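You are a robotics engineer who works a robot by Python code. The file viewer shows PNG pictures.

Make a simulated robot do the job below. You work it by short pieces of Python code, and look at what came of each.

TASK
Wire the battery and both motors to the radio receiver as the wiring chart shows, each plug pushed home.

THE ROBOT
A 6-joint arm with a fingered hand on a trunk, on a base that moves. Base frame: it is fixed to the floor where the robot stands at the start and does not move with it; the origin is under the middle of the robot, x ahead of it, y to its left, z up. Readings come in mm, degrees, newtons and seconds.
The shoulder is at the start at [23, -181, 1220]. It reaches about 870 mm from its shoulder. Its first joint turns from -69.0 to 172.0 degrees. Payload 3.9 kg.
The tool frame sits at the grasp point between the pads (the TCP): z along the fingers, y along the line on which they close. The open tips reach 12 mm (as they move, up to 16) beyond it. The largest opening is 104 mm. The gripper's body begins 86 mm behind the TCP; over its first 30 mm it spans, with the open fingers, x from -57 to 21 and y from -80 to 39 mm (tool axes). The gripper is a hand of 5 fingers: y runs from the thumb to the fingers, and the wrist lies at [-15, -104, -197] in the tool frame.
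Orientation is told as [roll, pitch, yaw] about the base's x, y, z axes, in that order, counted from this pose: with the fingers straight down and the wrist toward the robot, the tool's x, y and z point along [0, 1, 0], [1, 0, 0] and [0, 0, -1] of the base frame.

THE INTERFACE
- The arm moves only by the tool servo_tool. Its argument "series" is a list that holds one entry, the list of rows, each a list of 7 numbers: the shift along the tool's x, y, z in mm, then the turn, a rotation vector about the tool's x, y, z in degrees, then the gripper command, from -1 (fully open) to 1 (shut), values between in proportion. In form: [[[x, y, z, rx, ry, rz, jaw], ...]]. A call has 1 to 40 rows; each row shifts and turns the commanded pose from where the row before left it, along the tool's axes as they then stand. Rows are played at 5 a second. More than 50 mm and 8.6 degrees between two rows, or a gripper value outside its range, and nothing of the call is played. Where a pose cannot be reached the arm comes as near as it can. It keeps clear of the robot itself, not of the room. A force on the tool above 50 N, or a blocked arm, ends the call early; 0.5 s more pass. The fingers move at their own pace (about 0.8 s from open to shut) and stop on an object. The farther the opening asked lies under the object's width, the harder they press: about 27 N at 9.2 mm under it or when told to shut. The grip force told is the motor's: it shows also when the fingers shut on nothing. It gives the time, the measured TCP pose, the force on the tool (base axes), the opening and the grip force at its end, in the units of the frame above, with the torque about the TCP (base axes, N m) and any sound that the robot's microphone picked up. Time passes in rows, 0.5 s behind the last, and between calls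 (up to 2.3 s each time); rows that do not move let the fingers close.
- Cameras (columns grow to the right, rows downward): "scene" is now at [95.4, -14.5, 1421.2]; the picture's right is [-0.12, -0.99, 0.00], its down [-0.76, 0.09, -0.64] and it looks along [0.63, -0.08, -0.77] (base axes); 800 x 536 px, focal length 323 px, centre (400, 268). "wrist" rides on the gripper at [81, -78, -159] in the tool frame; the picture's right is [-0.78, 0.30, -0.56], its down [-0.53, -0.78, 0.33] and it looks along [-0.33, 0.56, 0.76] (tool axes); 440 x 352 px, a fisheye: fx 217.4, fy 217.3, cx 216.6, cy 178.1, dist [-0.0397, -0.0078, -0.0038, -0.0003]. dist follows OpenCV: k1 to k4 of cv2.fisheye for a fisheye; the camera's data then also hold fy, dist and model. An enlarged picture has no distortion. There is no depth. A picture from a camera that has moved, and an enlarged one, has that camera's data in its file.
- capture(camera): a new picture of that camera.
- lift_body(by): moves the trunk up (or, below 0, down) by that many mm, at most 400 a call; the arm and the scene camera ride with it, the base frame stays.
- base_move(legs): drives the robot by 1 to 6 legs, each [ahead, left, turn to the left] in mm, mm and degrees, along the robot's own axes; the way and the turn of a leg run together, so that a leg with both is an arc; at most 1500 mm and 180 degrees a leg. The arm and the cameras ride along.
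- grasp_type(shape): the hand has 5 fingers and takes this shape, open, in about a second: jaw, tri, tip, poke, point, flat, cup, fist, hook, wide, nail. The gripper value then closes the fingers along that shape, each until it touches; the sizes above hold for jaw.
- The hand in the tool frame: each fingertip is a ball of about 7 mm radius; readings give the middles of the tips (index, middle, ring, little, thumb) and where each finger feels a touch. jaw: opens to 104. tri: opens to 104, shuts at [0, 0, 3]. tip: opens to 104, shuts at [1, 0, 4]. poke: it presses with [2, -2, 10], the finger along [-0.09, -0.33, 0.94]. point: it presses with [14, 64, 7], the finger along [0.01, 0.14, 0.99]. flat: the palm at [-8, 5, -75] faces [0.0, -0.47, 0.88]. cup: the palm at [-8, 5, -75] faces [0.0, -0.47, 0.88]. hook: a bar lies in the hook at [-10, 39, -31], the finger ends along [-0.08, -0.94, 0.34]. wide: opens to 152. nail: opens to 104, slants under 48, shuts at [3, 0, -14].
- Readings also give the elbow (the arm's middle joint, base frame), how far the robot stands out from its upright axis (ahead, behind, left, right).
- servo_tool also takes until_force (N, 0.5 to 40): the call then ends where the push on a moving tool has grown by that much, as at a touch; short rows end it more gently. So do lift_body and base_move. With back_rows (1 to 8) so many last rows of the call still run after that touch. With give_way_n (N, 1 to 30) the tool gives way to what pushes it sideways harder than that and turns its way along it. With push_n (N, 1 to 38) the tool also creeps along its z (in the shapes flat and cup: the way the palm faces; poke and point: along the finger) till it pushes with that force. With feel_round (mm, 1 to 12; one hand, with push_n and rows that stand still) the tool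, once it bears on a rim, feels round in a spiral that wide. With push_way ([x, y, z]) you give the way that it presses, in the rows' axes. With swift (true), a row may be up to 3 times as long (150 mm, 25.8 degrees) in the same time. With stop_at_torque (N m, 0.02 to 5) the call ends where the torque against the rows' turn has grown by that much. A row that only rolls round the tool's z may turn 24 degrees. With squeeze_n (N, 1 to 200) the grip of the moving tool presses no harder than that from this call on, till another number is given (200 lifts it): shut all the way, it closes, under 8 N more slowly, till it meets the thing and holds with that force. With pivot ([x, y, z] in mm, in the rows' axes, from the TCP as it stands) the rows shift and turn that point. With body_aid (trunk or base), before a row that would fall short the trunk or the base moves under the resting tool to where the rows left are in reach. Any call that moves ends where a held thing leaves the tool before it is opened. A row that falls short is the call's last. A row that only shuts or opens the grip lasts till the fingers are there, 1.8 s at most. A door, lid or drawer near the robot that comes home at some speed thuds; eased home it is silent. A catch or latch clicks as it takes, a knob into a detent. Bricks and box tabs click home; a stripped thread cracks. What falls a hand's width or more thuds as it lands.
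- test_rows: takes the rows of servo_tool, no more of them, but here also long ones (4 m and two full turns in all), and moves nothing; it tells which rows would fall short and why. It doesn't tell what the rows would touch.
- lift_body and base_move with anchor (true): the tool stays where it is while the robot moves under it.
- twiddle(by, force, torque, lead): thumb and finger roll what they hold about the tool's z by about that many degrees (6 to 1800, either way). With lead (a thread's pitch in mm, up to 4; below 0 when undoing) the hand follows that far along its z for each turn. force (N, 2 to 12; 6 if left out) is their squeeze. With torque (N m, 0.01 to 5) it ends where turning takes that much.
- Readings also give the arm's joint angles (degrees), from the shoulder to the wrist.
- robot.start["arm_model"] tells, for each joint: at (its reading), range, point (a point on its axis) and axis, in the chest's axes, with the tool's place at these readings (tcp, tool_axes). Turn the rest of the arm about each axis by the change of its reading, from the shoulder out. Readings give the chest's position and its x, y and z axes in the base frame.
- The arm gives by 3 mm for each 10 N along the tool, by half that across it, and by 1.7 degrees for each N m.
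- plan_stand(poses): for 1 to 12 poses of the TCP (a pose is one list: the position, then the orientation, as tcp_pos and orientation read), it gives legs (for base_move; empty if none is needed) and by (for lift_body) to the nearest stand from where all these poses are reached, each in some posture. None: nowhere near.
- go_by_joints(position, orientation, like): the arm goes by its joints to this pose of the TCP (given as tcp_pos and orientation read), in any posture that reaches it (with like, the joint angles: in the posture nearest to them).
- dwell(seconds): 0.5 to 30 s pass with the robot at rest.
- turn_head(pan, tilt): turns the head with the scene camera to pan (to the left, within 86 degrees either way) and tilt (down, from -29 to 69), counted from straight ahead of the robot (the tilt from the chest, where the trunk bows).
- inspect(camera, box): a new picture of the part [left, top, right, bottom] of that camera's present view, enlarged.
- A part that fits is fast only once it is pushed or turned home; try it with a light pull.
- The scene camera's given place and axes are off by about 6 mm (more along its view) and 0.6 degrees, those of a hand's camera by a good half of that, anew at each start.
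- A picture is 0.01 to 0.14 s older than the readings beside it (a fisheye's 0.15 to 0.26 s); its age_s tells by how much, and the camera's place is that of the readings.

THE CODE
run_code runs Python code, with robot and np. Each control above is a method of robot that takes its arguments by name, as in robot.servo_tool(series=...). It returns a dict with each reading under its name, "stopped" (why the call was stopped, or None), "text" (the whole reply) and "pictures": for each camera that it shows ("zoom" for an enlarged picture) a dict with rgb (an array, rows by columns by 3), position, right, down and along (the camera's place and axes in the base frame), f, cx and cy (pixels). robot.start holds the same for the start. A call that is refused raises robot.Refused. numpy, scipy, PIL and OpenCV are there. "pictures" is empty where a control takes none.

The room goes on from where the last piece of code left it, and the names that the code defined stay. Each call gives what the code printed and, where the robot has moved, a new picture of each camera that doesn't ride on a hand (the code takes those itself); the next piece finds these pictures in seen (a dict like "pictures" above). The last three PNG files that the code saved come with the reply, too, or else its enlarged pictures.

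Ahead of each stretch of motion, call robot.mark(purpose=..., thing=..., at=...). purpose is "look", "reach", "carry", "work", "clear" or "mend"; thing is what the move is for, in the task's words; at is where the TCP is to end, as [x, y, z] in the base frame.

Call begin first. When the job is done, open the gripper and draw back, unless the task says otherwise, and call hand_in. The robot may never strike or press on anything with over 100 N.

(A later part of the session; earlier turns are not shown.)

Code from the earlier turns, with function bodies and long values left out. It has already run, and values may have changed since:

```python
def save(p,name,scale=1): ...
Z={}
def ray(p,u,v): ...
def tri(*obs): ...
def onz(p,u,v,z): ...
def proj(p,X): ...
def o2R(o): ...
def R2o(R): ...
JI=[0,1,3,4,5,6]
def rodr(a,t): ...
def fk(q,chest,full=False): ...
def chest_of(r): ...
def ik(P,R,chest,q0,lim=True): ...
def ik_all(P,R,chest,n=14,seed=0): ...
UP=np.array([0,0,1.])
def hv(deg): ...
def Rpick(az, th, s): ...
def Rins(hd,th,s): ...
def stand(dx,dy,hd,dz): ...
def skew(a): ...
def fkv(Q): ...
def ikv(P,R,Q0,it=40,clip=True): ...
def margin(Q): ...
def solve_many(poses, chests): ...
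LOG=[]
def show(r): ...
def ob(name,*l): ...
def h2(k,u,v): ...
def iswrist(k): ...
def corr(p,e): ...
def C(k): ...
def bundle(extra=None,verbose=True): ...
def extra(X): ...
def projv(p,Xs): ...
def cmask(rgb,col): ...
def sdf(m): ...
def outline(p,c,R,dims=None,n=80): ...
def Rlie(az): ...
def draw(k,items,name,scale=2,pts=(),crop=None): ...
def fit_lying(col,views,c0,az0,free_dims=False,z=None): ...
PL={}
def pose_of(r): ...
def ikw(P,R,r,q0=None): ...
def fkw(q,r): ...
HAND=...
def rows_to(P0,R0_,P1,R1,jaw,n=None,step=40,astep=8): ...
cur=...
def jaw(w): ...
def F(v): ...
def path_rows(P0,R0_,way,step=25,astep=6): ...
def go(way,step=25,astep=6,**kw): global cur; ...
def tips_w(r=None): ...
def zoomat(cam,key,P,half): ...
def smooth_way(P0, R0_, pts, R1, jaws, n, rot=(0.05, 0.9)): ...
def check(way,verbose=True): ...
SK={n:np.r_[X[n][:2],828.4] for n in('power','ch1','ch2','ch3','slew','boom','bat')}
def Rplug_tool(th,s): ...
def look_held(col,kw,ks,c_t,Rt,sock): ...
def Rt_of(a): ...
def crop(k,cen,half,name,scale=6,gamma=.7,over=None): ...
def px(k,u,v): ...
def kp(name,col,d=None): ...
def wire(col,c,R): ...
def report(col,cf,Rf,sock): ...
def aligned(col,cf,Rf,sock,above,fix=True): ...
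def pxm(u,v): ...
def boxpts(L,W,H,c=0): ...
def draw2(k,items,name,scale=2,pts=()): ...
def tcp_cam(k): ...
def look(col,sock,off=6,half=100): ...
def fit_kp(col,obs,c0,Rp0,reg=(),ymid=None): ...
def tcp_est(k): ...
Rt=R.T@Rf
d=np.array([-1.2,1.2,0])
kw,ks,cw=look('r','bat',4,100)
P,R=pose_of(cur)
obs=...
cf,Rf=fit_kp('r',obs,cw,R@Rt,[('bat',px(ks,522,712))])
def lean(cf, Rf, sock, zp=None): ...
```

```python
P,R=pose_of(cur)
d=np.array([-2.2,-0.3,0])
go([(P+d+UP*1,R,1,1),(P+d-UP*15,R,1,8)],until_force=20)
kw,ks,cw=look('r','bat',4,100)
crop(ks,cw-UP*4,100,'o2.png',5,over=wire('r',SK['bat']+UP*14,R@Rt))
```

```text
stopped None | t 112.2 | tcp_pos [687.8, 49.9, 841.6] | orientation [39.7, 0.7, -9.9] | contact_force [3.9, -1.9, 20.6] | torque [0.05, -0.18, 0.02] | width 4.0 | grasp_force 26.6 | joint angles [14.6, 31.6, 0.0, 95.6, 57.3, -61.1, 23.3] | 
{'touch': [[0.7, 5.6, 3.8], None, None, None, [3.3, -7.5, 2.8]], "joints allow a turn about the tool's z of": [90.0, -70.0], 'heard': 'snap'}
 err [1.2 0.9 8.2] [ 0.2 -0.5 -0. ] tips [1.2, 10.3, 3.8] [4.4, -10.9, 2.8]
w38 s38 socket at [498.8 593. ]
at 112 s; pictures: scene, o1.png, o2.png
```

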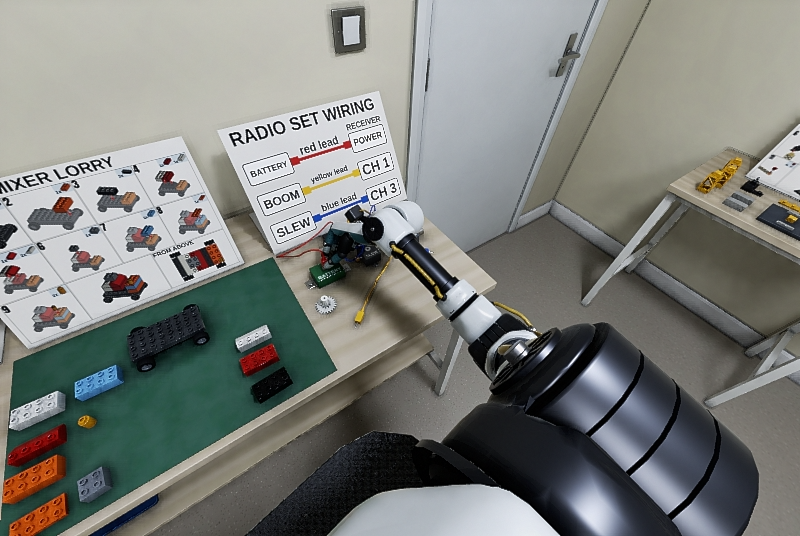

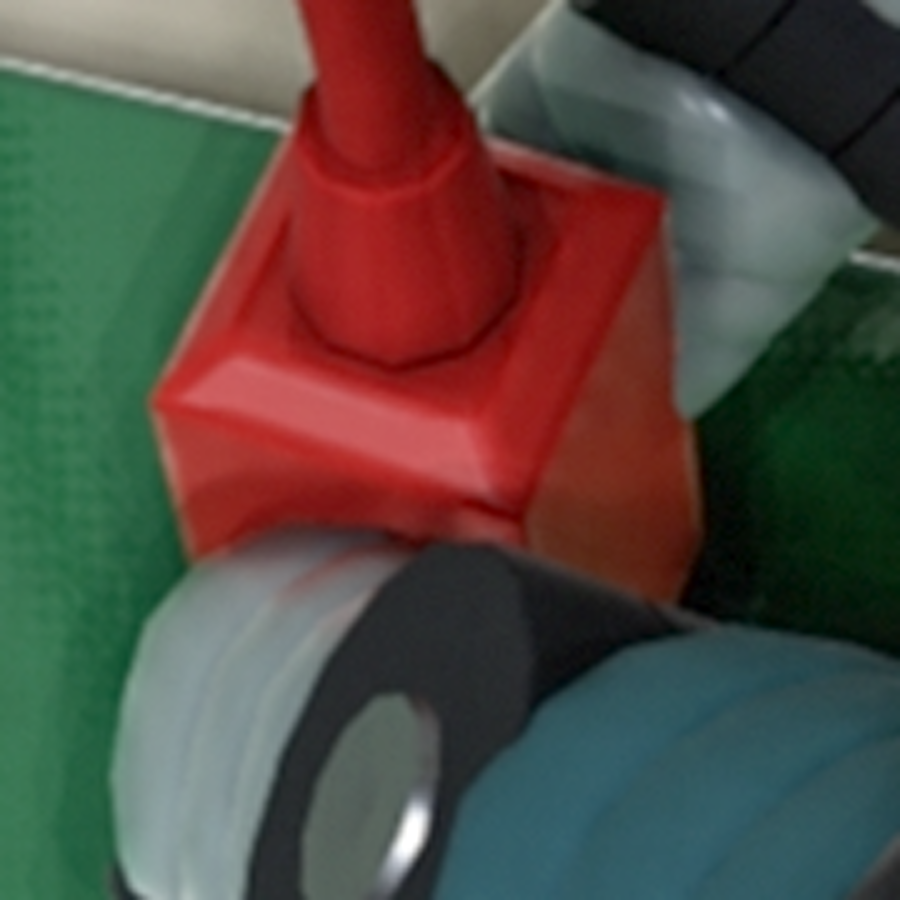

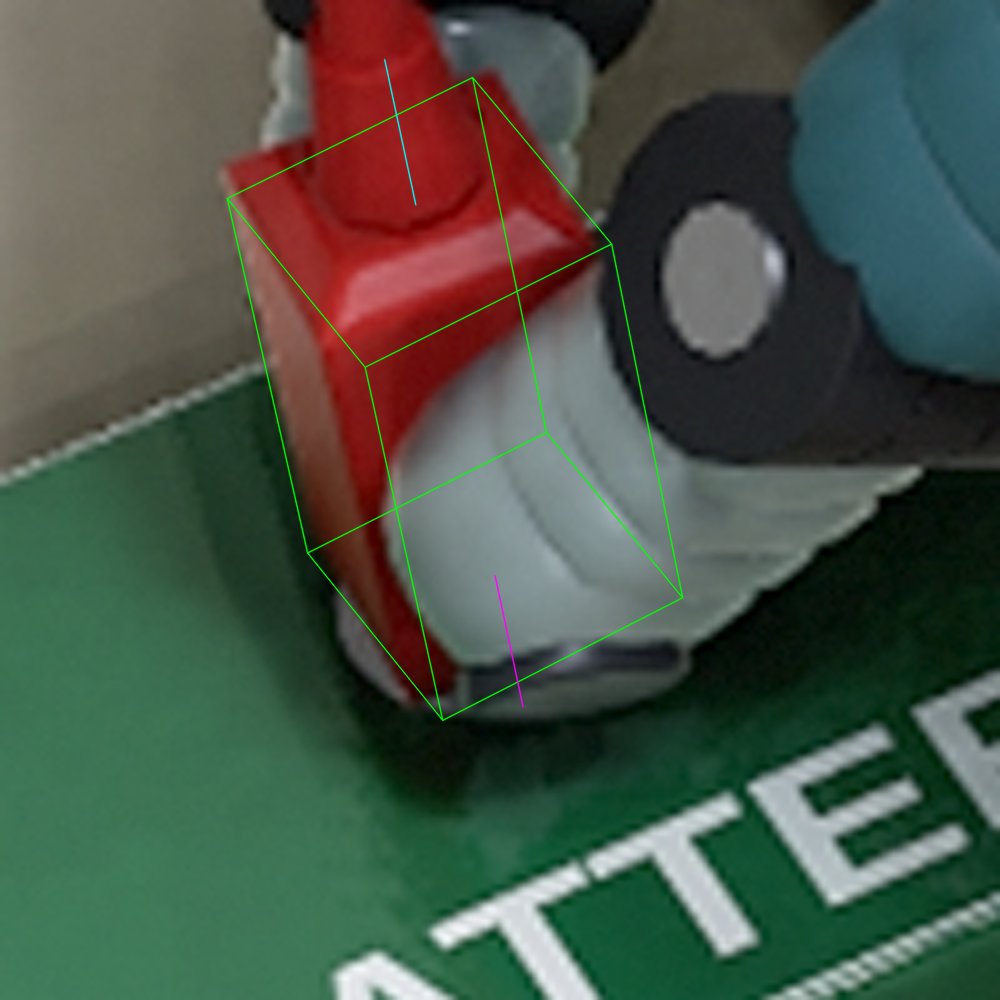

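```python
def pull_and_release(thing,up,lat=(0,0,0),back=36,w=28):
    P,R=pose_of(cur)
    robot.mark(purpose='work',thing=thing+', light pull',at=F(P+UP*3))
    T=P+np.array(lat)+UP*up
    go([(T,R,1,4),(T,R,1,1)])
    fz=cur['contact_force'][2]
    if fz<-2.5:
        P,R=pose_of(cur);e=min(-fz/1.6,5)
        robot.mark(purpose='clear',thing=thing,at=F(P-R[:,2]*back))
        go([(P-UP*e,R,1,1),(P-UP*e,R,jaw(w),2),(P-R[:,2]*back+UP*3,R,jaw(w),2)])
        return True
    return False
done=pull_and_release('red lead plug in BATTERY',16,(1.5,-.5,0));print(done)
zoomat('scene','s60',SK['bat']+UP*15,26);crop('s60',SK['bat']+UP*15,100,'o1.png',5,over=wire('r',SK['bat']+UP*14,R@Rt))
Z['s61']=robot.inspect(camera='scene',box=[270,195,470,335])['pictures']['zoom'];save(Z['s61'],'o2.png',2)
```

```text
stopped None | t 113.3 | tcp_pos [688.2, 49.8, 845.2] | orientation [39.4, 1.7, -9.8] | contact_force [4.8, 0.2, -3.0] | torque [0.01, -0.09, -0.05] | width 3.7 | grasp_force 27.0 | joint angles [14.7, 31.8, 0.0, 96.6, 56.7, -62.6, 24.7] | 
{'touch': [[0.7, 5.9, 5.1], None, None, None, [2.1, -6.7, 3.0]], "joints allow a turn about the tool's z of": [90.0, -80.0]}
 err [ -1.1   0.4 -12.4] [-0.1  1.   0.1] tips [1.2, 10.3, 3.8] [1.4, -11.5, 3.5]
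stopped None | t 115.9 | tcp_pos [684.2, 27.1, 876.5] | orientation [39.3, 1.9, -9.7] | contact_force [-0.8, -0.6, 0.0] | torque [0.0, 0.05, -0.03] | width 29.1 | grasp_force 0.1 | joint angles [15.5, 37.8, 0.0, 98.1, 61.7, -63.8, 27.0] | 
{"joints allow a turn about the tool's z of": [80.0, -80.0]}
 err [-0.9 -0.   0.5] [-0.1  0.2  0.1] tips [0.0, 21.4, 4.4] [0.2, -22.7, 3.0]
True
at 116 s; pictures: scene, o1.png, o2.png
```

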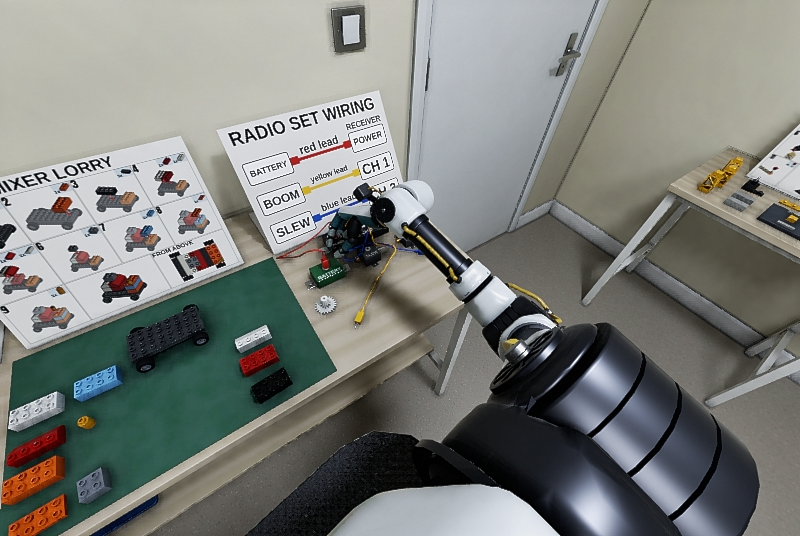

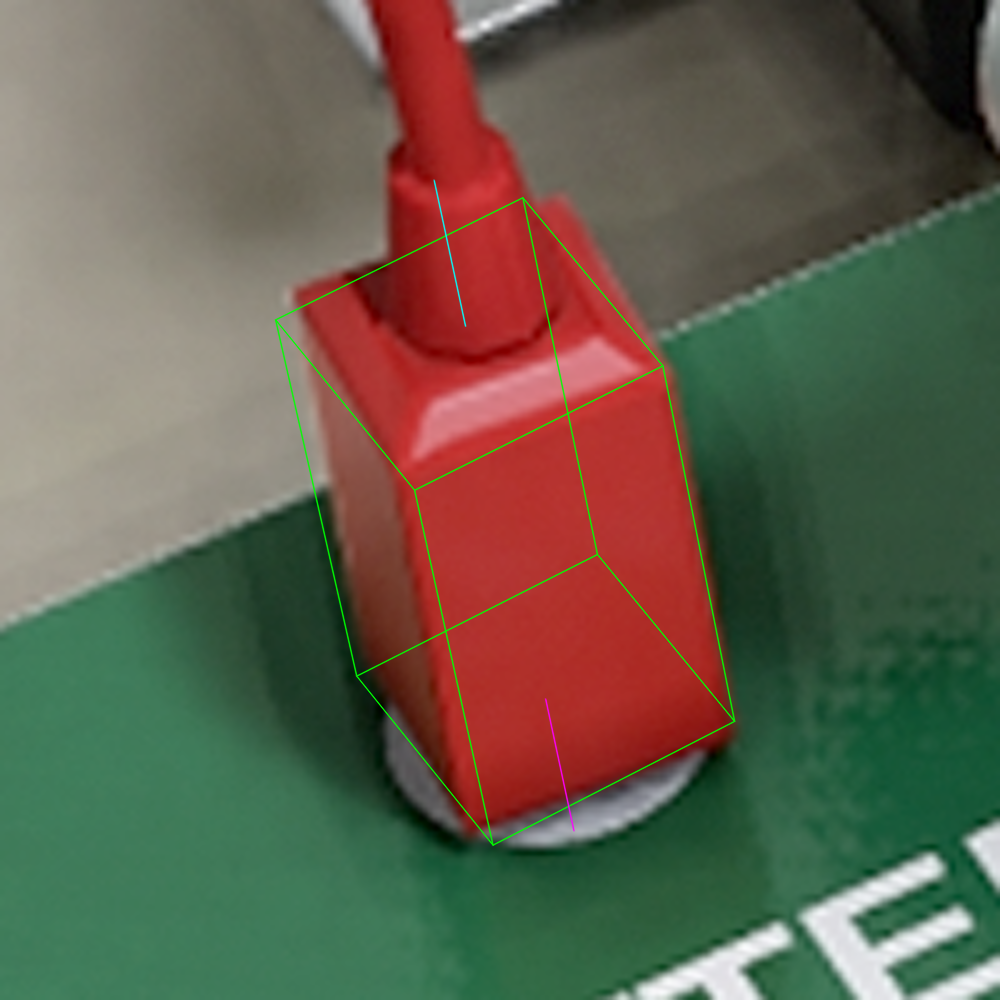

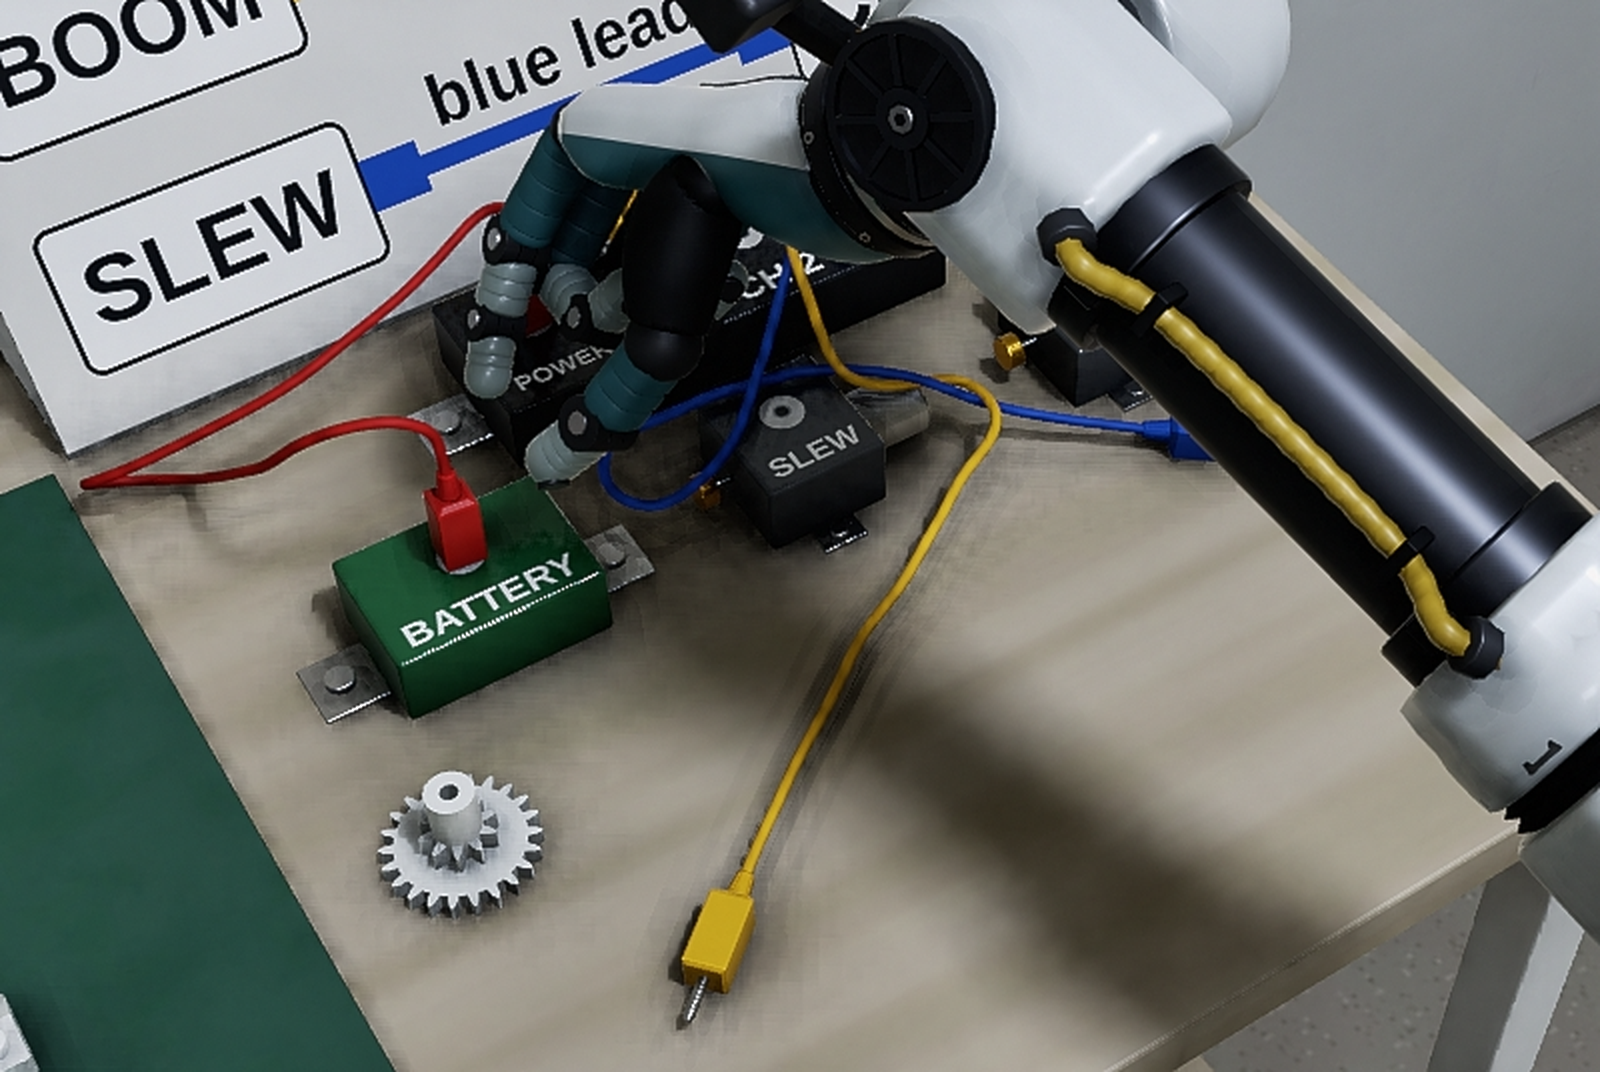

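```python
BO=np.array([onz(C('e'),u,v,827.8) for u,v in[(280,113),(431,117),(438,239),(280,237)]]);print(BO)
SL=np.array([onz(C('d'),u,v,827.8) for u,v in[(575,103),(727,106),(723,229),(565,224)]]);print(SL)
r40=[r_ for r_ in LOG if abs(r_['t']-65.2)<.1][0];P_,R_=pose_of(r40)
JT={}
for n,a,b in(('dip',(484,83),(636,322)),('thumbIP',(337,586),(1035,466)),('midDIP',(645,276),(899,228))):
    Xw,e=tri((C('w40'),*h2('',*a)[1:]),(C('y2'),*h2('',*b)[1:]));print(n,R_.T@(Xw-P_),e)
o,d=ray(C('y2'),*h2('',638,115)[1:]);o=R_.T@(o-P_);d=R_.T@d;print('pip',o+d*(15-o[0])/d[0])
def boxdist(p,B):
    c=B.mean(0);e1=(B[1]+B[2]-B[0]-B[3]);l1=np.linalg.norm(e1)/4;e1/=np.linalg.norm(e1);e2=np.cross(UP,e1);l2=abs((B[0]-B[3])@e2)/2
    q=np.array([abs((p-c)@e1)-l1,abs((p-c)@e2)-l2,p[2]-828]);return np.linalg.norm(np.maximum(q,0))+min(q.max(),0)
zoomat('scene','b1',PL['bf'][0],26);draw2('b1',[('b',PL['bf'][0],Rlie(PL['bf'][1]))],'o1.png',1)
c,az=PL['bf']
chain=np.array([[0,17,4],[2,21.5,-8],[6,25,-35],[10,27,-78]],float);rad=[7,8.5,9.5,11]
for th in(45,50,55,60,65):
    Rg=Rpick(az,th,-1);Pg=c+UP*1-Rg@np.array([0,1.5,3.8])
    ds=[boxdist(Pg+Rg@(chain[i]*(1-t)+chain[i+1]*t),BO)-(rad[i]*(1-t)+rad[i+1]*t) for i in range(3) for t in np.linspace(0,1,6)]
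    print(th,round(min(ds),1),'cam',Pg+Rg@np.array(HAND['cam'][0]),ikw(Pg,Rg,cur,[14,18,81,-41,-92,25])[0])
    for hd in(30,45,60,75):
        Ri=Rins(hd,th,-1);Pi=SK['slew']+UP*14-Ri@np.array([0,0,4.5]);print('   ',hd,ikw(Pi,Ri,cur,[15,33,95,50,-60,30]),'little',Pi+Ri@np.array([-50,20,-55]),'palm',Pi+Ri@np.array([-58,0,-90]))
```

```text
[[ 673.4 -158.4  827.8]
 [ 666.5 -201.5  827.8]
 [ 619.1 -193.6  827.8]
 [ 625.2 -150.   827.8]]
[[692.2 -39.1 827.8]
 [685.6 -82.8 827.8]
 [637.4 -76.2 827.8]
 [644.7 -32.6 827.8]]
dip [  9.9  24.4 -10.6] [1.1, 1.1]
thumbIP [ 11.2 -29.3 -18.4] [0.2, 0.2]
midDIP [  0.9   1.4 -32.8] [0.6, 0.6]
pip [ 15.   31.8 -35.6]
45 -9.9 cam [665.6  24.  869.6] [ 24.9  15.8  67.5 -40.8 -85.2  27.1]
    30 (array([ -1.4,  31.5, 102.9,   5.5, -46.7,  91.1]), np.float64(3.276458648425133e-13)) little [ 613.3 -114.2  849.1] palm [ 577.  -112.1  868.2]
    45 (array([ -2. ,  40.5, 101. ,  29.5, -38.8,  72.2]), np.float64(4.383088745358485e-13)) little [ 629.7 -127.   849.1] palm [ 594.1 -134.4  868.2]
    60 (array([  1.8,  47.1,  95.6,  60.1, -38.3,  43.2]), np.float64(1.7885163710214443e-13)) little [ 649.  -135.2  849.1] palm [ 616.4 -151.5  868.2]
    75 (array([ 11.3,  48.3,  84.1,  84. , -50. ,  13.5]), np.float64(2.456315397030972e-13)) little [ 669.6 -138.1  849.1] palm [ 642.4 -162.3  868.2]
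50 -7.6 cam [661.1  19.8 885.6] [ 23.3  17.4  72.  -35.5 -85.5  28. ]
    30 (array([ -3.6,  32.2, 101.7,   4.4, -39.5,  95.8]), np.float64(2.664548902760763e-13)) little [ 613.  -114.3  842.3] palm [ 575.4 -113.   858.7]
    45 (array([ -3.7,  41.3,  99.8,  32.4, -32.2,  73.2]), np.float64(2.457770563635145e-13)) little [ 629.5 -127.2  842.3] palm [ 592.8 -135.7  858.7]
    60 (array([  0.9,  48.3,  93.8,  68.9, -34.1,  39. ]), np.float64(3.1997836022882076e-13)) little [ 648.8 -135.5  842.3] palm [ 615.5 -153.1  858.7]
    75 (array([ 12. ,  48.7,  80.3,  92.2, -49.7,   8.8]), np.float64(3.4742028097271553e-13)) little [ 669.6 -138.4  842.3] palm [ 642.  -164.1  858.7]
55 -5.9 cam [655.6  14.7 901. ] [ 21.6  19.3  76.1 -29.9 -85.7  29.4]
    30 (array([ -5.3,  32.4,  99.9,   2.4, -32.2, 100.9]), np.float64(2.7361065104430573e-13)) little [ 613.3 -114.2  835.6] palm [ 574.5 -113.5  849.1]
    45 (array([ -5. ,  41.6,  98.4,  36. , -26. ,  72.9]), np.float64(2.556087390184171e-13)) little [ 629.7 -127.   835.6] palm [ 592.1 -136.4  849.1]
    60 (array([  0.6,  49.2,  91.6,  79.5, -30.8,  32.6]), np.float64(3.111240570415779e-13)) little [ 649.  -135.2  835.6] palm [ 615.  -154.   849.1]
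    75 (array([ 13.2,  48.6,  75.9, 100.1, -50.5,   3.9]), np.float64(2.8667669763161576e-13)) little [ 669.6 -138.1  835.6] palm [ 641.7 -165.1  849.1]
60 -4.5 cam [649.1   8.7 915.7] [ 19.7  21.4  80.  -24.2 -85.7  31.3]
    30 (array([ -6.5,  32.2,  97.4,  -0.9, -24.8, 106.9]), np.float64(2.5786326107092305e-13)) little [ 614.1 -113.7  828.8] palm [ 574.4 -113.6  839.4]
    45 (array([ -5.8,  41.7,  96.9,  41.3, -20.2,  70.7]), np.float64(2.0724102580566755e-13)) little [ 630.4 -126.4  828.8] palm [ 592.  -136.5  839.4]
    60 (array([  0.9,  50. ,  88.6,  92.2, -28.8,  23.7]), np.float64(8.626101159074453e-14)) little [ 649.4 -134.4  828.8] palm [ 614.9 -154.1  839.4]
    75 (array([ 14.8,  48.1,  70.8, 107.3, -52.4,  -0.9]), np.float64(1.6464022519846518e-13)) little [ 669.9 -137.2  828.8] palm [ 641.7 -165.2  839.4]
65 -2.7 cam [641.7   1.9 929.6] [ 17.7  23.8  83.7 -18.2 -85.4  33.8]
    30 (array([ -7.1,  31.5,  93.8,  -7.1, -16.9, 115.3]), np.float64(1.6844608802562289e-13)) little [ 615.3 -113.   822.2] palm [ 575.  -113.2  829.8]
    45 (array([ -6.3,  41.8,  95.5,  49.6, -15. ,  65.6]), np.float64(1.6272355057457805e-13)) little [ 631.4 -125.4  822.2] palm [ 592.5 -136.   829.8]
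    60 (array([  1.7,  50.3,  84.6, 106.4, -28.8,  13. ]), np.float64(3.6017503420600777e-13)) little [ 650.1 -133.2  822.2] palm [ 615.3 -153.6  829.8]
    75 (array([ 16.8,  47.3,  65.2, 113.6, -55.1,  -5.4]), np.float64(3.4784477665769513e-13)) little [ 670.2 -135.8  822.2] palm [ 641.8 -164.6  829.8]
at 116 s; pictures: o1.png
```

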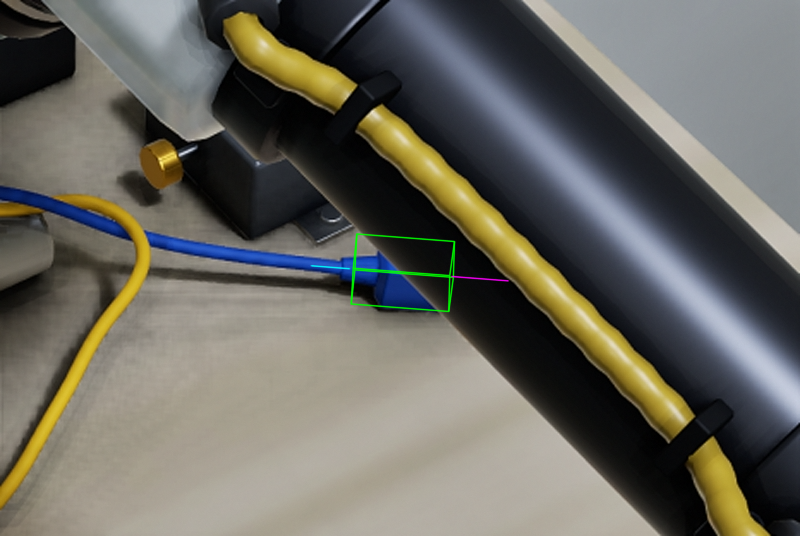

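```python
B_=onz(C('b1'),341,268.5,806.6);az=-137.5;c=B_+hv(az)*22.8;PL['bf']=(c,az);print(c)
chain=np.array([[0,17,4],[1,24,-10],[6,31,-35.6],[10,33,-78]],float);rad=[7,8,9,11]
def clear(Pg,Rg):
    return min(boxdist(Pg+Rg@(chain[i]*(1-t)+chain[i+1]*t),BO)-(rad[i]*(1-t)+rad[i+1]*t) for i in range(3) for t in np.linspace(0,1,8))
for th in(45,50,55,60,65,70):
    Rg=Rpick(az,th,-1);o=[]
    for sh in(2,6,10,14):
        Pg=c+UP*1-Rg@np.array([0,sh,3.8]);o.append(round(clear(Pg,Rg),1))
    print(th,o,'cam',Pg+Rg@np.array(HAND['cam'][0]))
```

```text
[ 583.3 -173.2  806.6]
45 [np.float64(-8.0), np.float64(-7.3), np.float64(-5.5), np.float64(-3.4)] cam [651.9  28.  869.7]
50 [np.float64(-6.5), np.float64(-4.6), np.float64(-2.4), np.float64(-0.6)] cam [647.4  23.9 885.7]
55 [np.float64(-4.2), np.float64(-1.9), np.float64(0.1), np.float64(2.3)] cam [641.9  18.8 901.1]
60 [np.float64(-2.0), np.float64(0.4), np.float64(2.6), np.float64(5.1)] cam [635.4  12.9 915.8]
65 [np.float64(0.2), np.float64(2.5), np.float64(5.1), np.float64(7.4)] cam [628.    6.1 929.7]
70 [np.float64(2.1), np.float64(4.6), np.float64(7.2), np.float64(9.8)] cam [619.7  -1.5 942.7]
at 116 s; pictures: none, as the robot has not moved
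```

```python
Rg=Rpick(az,75,-1);Pg=c+UP*1-Rg@np.array([0,1.5,3.8]);print(clear(Pg,Rg))
P,R=pose_of(cur)
way=smooth_way(P,R,[P+[-14,-28,26],[615,-115,908],Pg+[2,8,68],Pg+UP*34],Rg,jaw(20),18,rot=(0.08,0.85))
check(way)
robot.mark(purpose='reach',thing='blue lead plug',at=F(Pg))
go(way)
zoomat('wrist','w62',c+UP*10,50);zoomat('scene','b2',c+UP*15,30)
for k in('w62','b2'):
    x,e=fit_lying('b',[k],c,az,z=806.4);print(x,e)
its=[('b',c,Rlie(az))]
draw2('w62',its,'o1.png',2,pts=[(t,7) for t in tips_w()[::4]]+[(b,1) for b in BO]);draw2('b2',its,'o2.png',2,pts=[(t,7) for t in tips_w()[::4]])
print(tcp_cam('w62'),pose_of(cur)[0],fkw(np.array(cur['joint angles'])[JI],cur)[0]+[0,-2.5,-2.6],Pg+UP*34)
```

```text
3.494242730408809
[[ 682.   23.  882.   15.   39.   98.   64.  -63.   27.    0. 1041.]
 [ 676.   10.  895.   15.   40.  103.   55.  -68.   34.    0. 1060.]
 [ 665.  -12.  907.   15.   41.  106.   46.  -75.   40.    0. 1075.]
 [ 649.  -48.  914.   15.   43.  108.   40.  -80.   43.    0. 1080.]
 [ 628.  -90.  912.   13.   46.  108.   35.  -84.   46.    0. 1072.]
 [ 607. -128.  904.   11.   48.  107.   28.  -86.   46.    0. 1053.]
 [ 590. -155.  890.   11.   44.  105.   17.  -90.   45.    0. 1024.]
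 [ 583. -167.  871.   13.   36.   99.    1.  -92.   41.    0.  986.]
 [ 583. -171.  852.   13.   34.   96.   -2.  -89.   41.    0.  964.]]
[ 583. -171.  845.   13.   33.   95.   -2.  -88.   41.    0.  957.]
max row 23.8 4.7 margin 23.0 max dq 8.0
every row is in reach
stopped None | t 120.0 | tcp_pos [583.0, -170.8, 845.0] | orientation [-14.7, 0.1, -47.4] | contact_force [0.0, -0.3, 0.1] | torque [0.01, -0.03, -0.02] | width 18.5 | grasp_force 0.1 | joint angles [12.6, 33.2, 0.0, 96.3, -2.5, -89.0, 40.7] | 
{"joints allow a turn about the tool's z of": [90.0, -140.0]}
 err [-0.   0.6 -0.3] [ 0.3 -0.2  0.1] tips [0.3, 17.0, 4.1] [0.9, -16.9, 2.9]
[ 581.2 -170.4  806.4 -134. ] 0.13008648463096226
[ 790.6 -161.3  806.4 -138.1] 0.1649864664839595
[ 581.4 -169.1  844.9] [ 583.  -170.8  845. ] [ 582.5 -170.   845.2] [ 583.  -171.4  845.3]
at 120 s; pictures: scene, o1.png, o2.png
```

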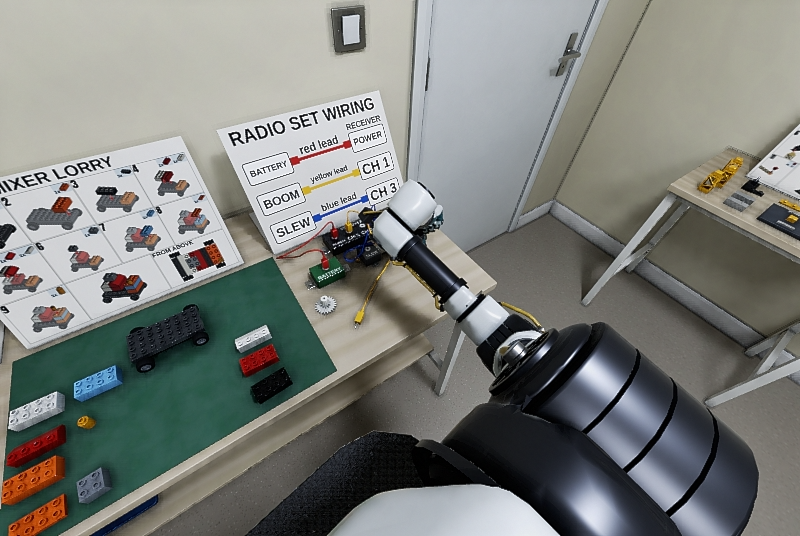

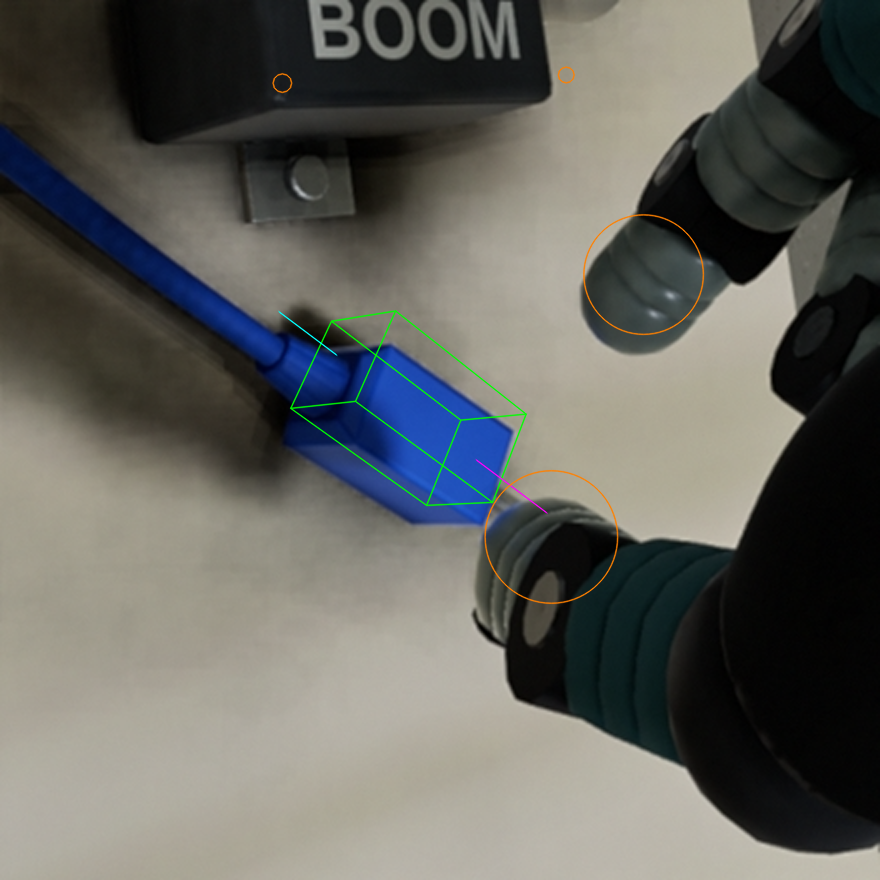

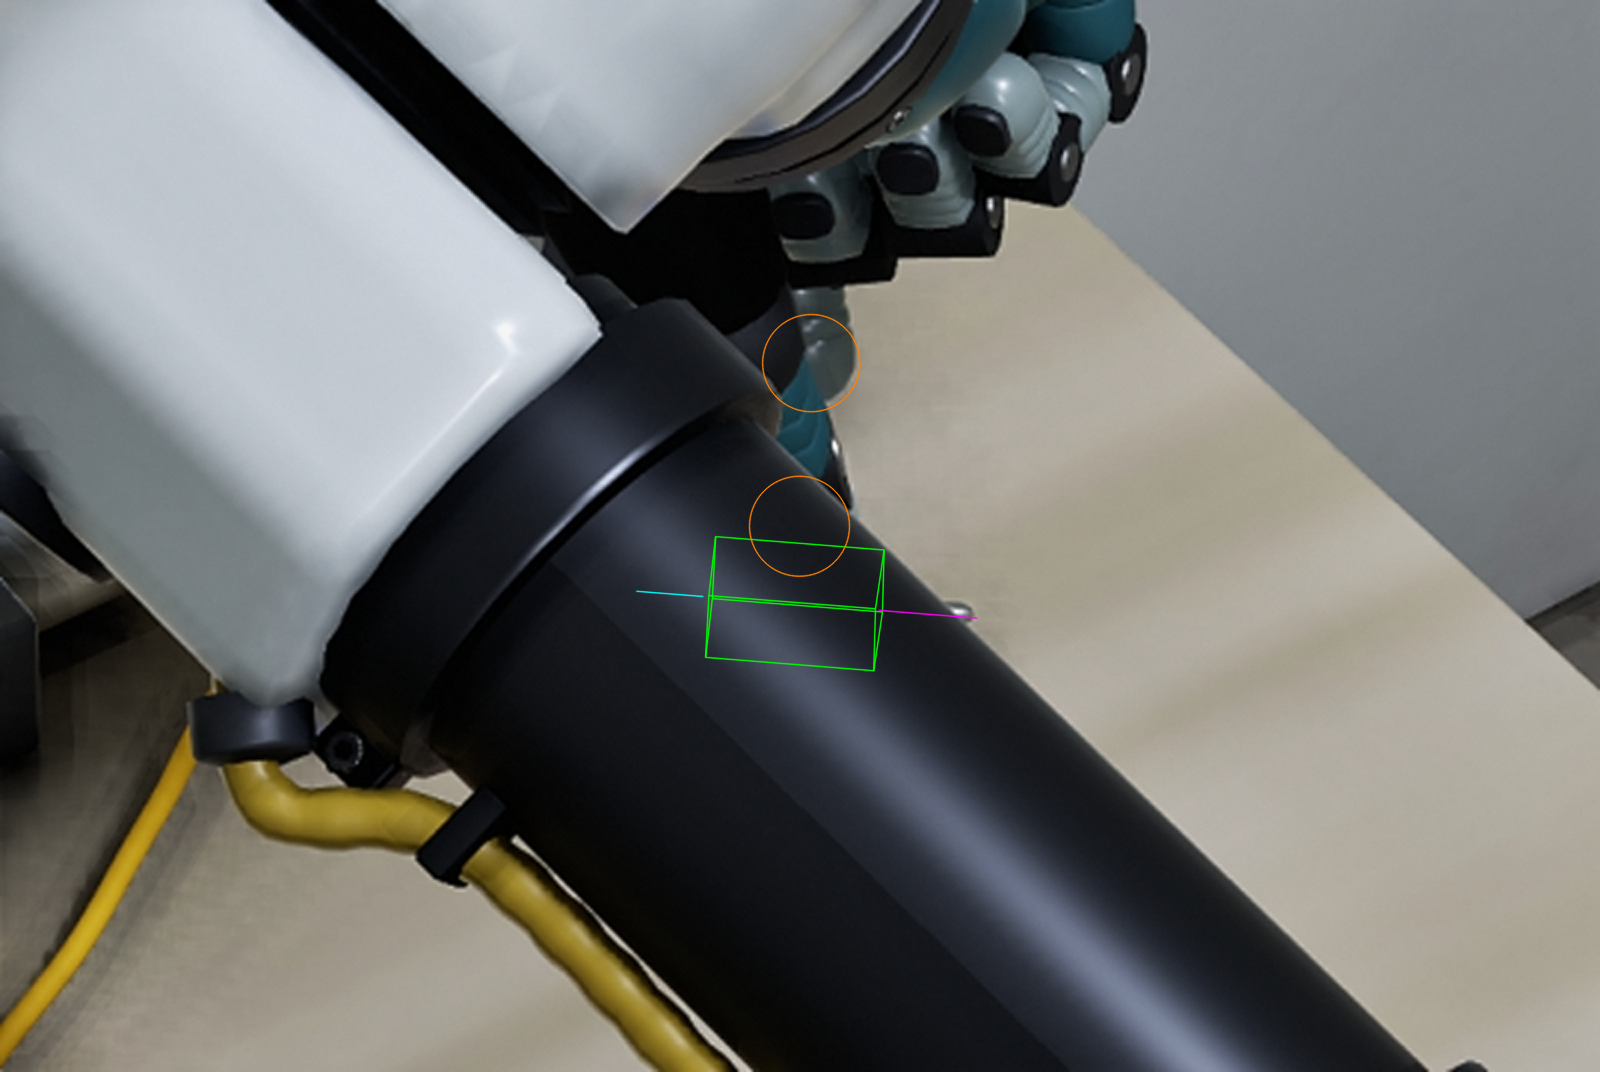

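```python
P,R=pose_of(cur)
d=np.array([0,-0.7,0])
go([(P+d-UP*26,R,jaw(20),3),(P+d-UP*37,R,jaw(20),6)],until_force=2.5)
P,R=pose_of(cur);print('touch',[(P+R@np.array(t)).round(1) if t else None for t in cur.get('touch',[])])
zoomat('wrist','w63',c+UP*10,50);draw2('w63',its,'o1.png',2,pts=[(t,7) for t in tips_w()[::4]]+[(b,1) for b in BO])
```

```text
stopped stopped in row 9: the force on the tool changed by as much as was asked; the commanded pose now lies on the row's line, as far along as the tool got | t 122.8 | tcp_pos [582.3, -173.2, 812.3] | orientation [-14.7, 0.1, -47.5] | contact_force [-1.5, -0.1, 0.6] | torque [-0.01, 0.03, -0.01] | width 19.1 | grasp_force 0.1 | joint angles [11.5, 31.3, 0.0, 91.9, -4.5, -83.6, 41.5] | 
{"joints allow a turn about the tool's z of": [100.0, -130.0], 'stopped in row 9': "the force on the tool changed by as much as was asked; the commanded pose now lies on the row's line, as far along as the tool got"}
 err [-0.7 -1.7  4.3] [ 0.   0.  -0.1] tips [0.3, 17.0, 4.1] [0.9, -16.9, 2.9]
touch []
at 123 s; pictures: scene, o1.png
```

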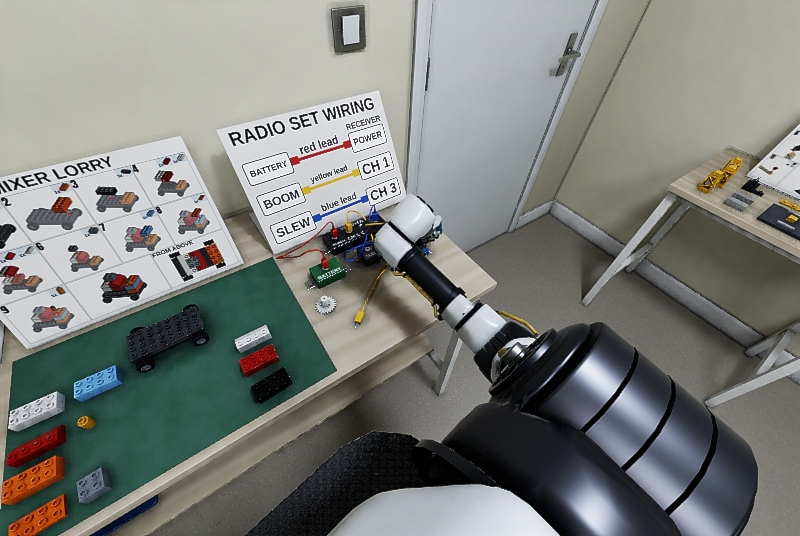

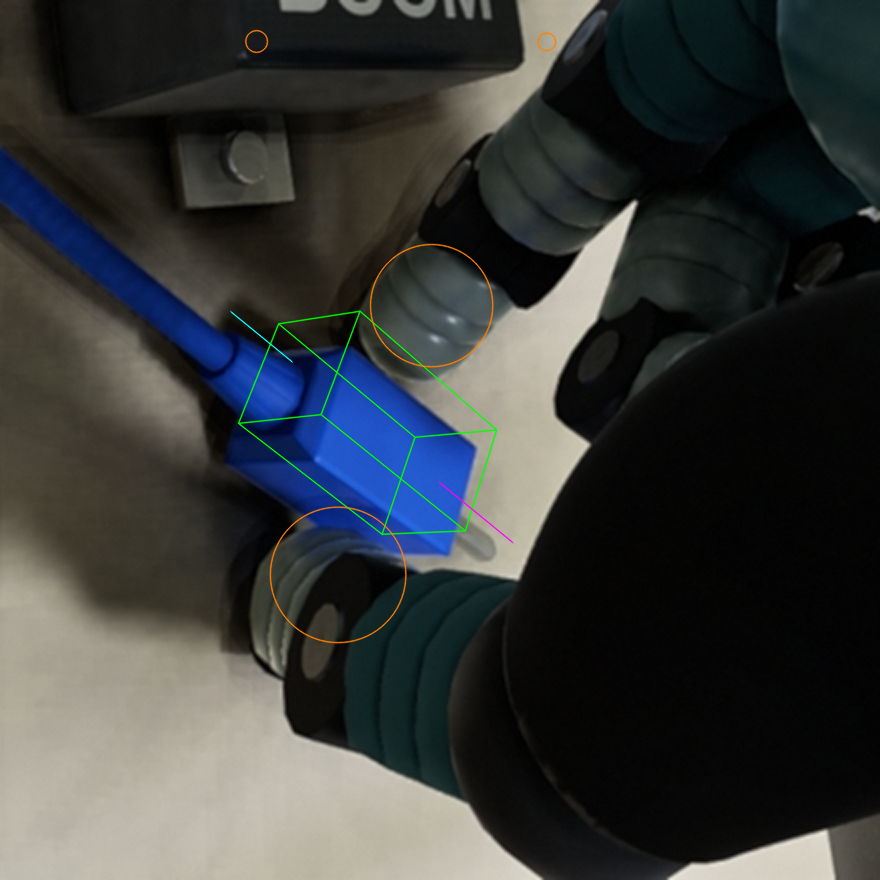

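```python
P,R=pose_of(cur)
pv=np.array([0,0,3.8]);pw=P+R@pv
az2=-122.;c2=np.array([562.,-178.,pw[2]+0.6])
R2=Rpick(az2,75,-1);P2=c2-R2@pv
robot.mark(purpose='carry',thing='blue lead plug, clear of the BOOM motor',at=F(P2))
go([(P+UP*.5,R,1,2),(P2,R2,1,4)],squeeze_n=10)
zoomat('wrist','w64',c2+UP*3,50);draw2('w64',[('b',np.r_[c2[:2],806.5],Rlie(az2))],'o1.png',2,pts=[(t,7) for t in tips_w()[::4]])
THB=42
P,R=pose_of(cur);way=[(P,R,jaw(20),1)]
for th in np.linspace(75,THB,7)[1:]:
    Rr=Rpick(az2,th,-1);way.append((P+R@pv+UP*0.6-Rr@pv,Rr,jaw(20),1))
print([round(clear(w[0],w[1]),1) for w in way]);check(way)
```

```text
stopped None | t 124.7 | tcp_pos [563.3, -177.1, 813.6] | orientation [-15.3, -0.3, -31.9] | contact_force [-0.1, 0.1, 1.1] | torque [-0.02, 0.06, -0.02] | width 8.7 | grasp_force 4.5 | joint angles [0.2, 40.8, 0.0, 100.5, 6.7, -74.2, 36.2] | 
{'touch': [[2.0, 6.9, 4.4], None, None, None, [0.5, -6.7, 3.9]], "joints allow a turn about the tool's z of": [140.0, -140.0]}
 err [0.8 0.1 0.7] [-0.4 -0.1  0.1] tips [1.1, 12.2, 3.8] [-0.5, -11.7, 2.6]
[np.float64(19.8), np.float64(18.2), np.float64(16.3), np.float64(13.9), np.float64(11.6), np.float64(9.4), np.float64(6.6)]
[[ 563. -177.  814.    0.   41.  100.    7.  -74.   36.    0.  924.]
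 [ 563. -177.  814.    3.   36.   98.    0.  -77.   31.    0.  912.]
 [ 564. -177.  814.    6.   32.   96.   -8.  -79.   27.    0.  898.]
 [ 564. -176.  814.    8.   28.   93.  -15.  -79.   23.    0.  882.]
 [ 564. -176.  814.   10.   25.   90.  -23.  -79.   20.    0.  866.]
 [ 564. -176.  813.   11.   22.   87.  -30.  -79.   18.    0.  849.]
 [ 564. -176.  813.   12.   20.   83.  -37.  -78.   17.    0.  831.]]
[ 564. -176.  813.   12.   20.   83.  -37.  -78.   17.    0.  831.]
max row 0.6 5.5 margin 36.0 max dq 8.0
every row is in reach
at 125 s; pictures: scene, o1.png
```

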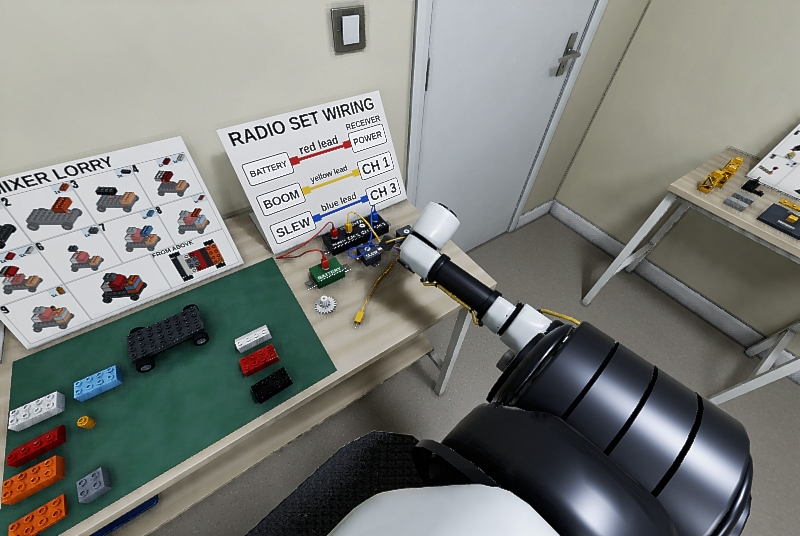

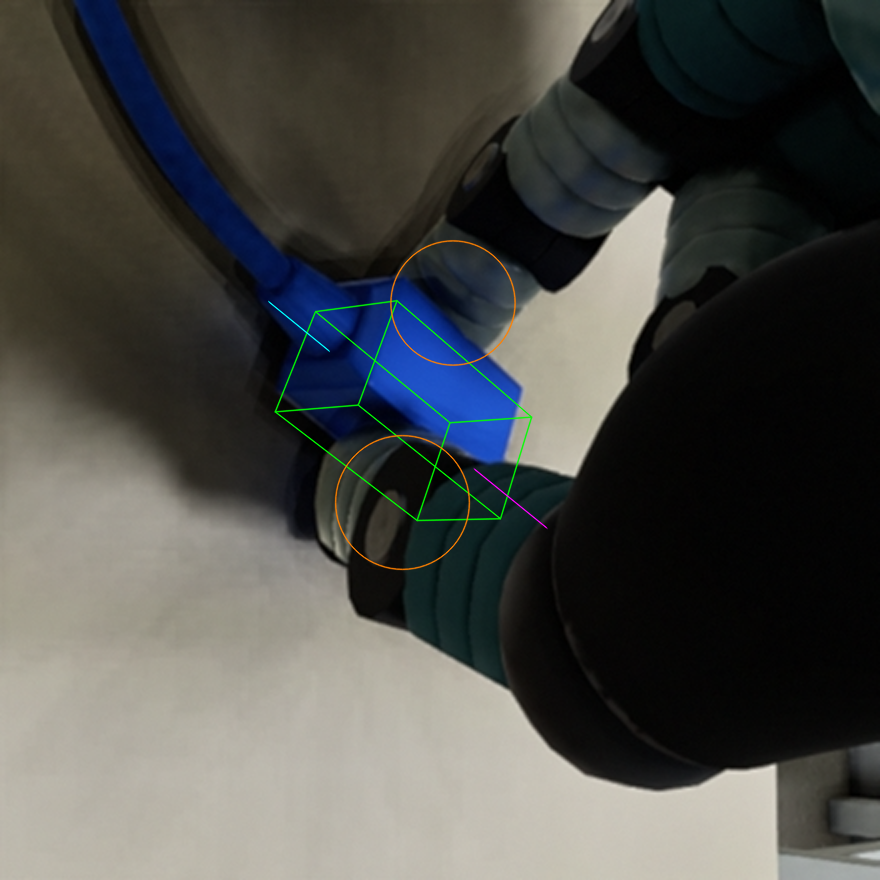

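```python
robot.mark(purpose='reach',thing='blue lead plug',at=F(way[-1][0]-UP*2))
go(way,squeeze_n=200)
c=np.r_[(P+R@pv)[:2],806.5];az=az2
zoomat('wrist','w65',c+UP*3,45);zoomat('scene','b3',c+UP*10,30)
its=[('b',c,Rlie(az))]
draw2('w65',its,'o1.png',2,pts=[(t,7) for t in tips_w()[::4]]);draw2('b3',its,'o2.png',2,pts=[(t,7) for t in tips_w()[::4]])
print(c,tips_w()[::4])
```

```text
stopped None | t 127.3 | tcp_pos [564.4, -174.5, 813.1] | orientation [-48.1, 0.2, -32.0] | contact_force [0.1, -0.1, 0.4] | torque [-0.02, -0.02, -0.03] | width 18.9 | grasp_force 0.0 | joint angles [12.1, 19.4, 0.0, 83.9, -36.8, -78.6, 16.4] | 
{"joints allow a turn about the tool's z of": [90.0, -130.0]}
 err [0.1 1.1 0. ] [0.  0.2 0. ] tips [0.0, 18.2, 4.6] [0.1, -19.0, 3.8]
[ 562.8 -178.   806.5] [array([ 578., -187.,  810.]), array([ 546.8, -166.8,  810.6])]
at 127 s; pictures: scene, o1.png, o2.png
```

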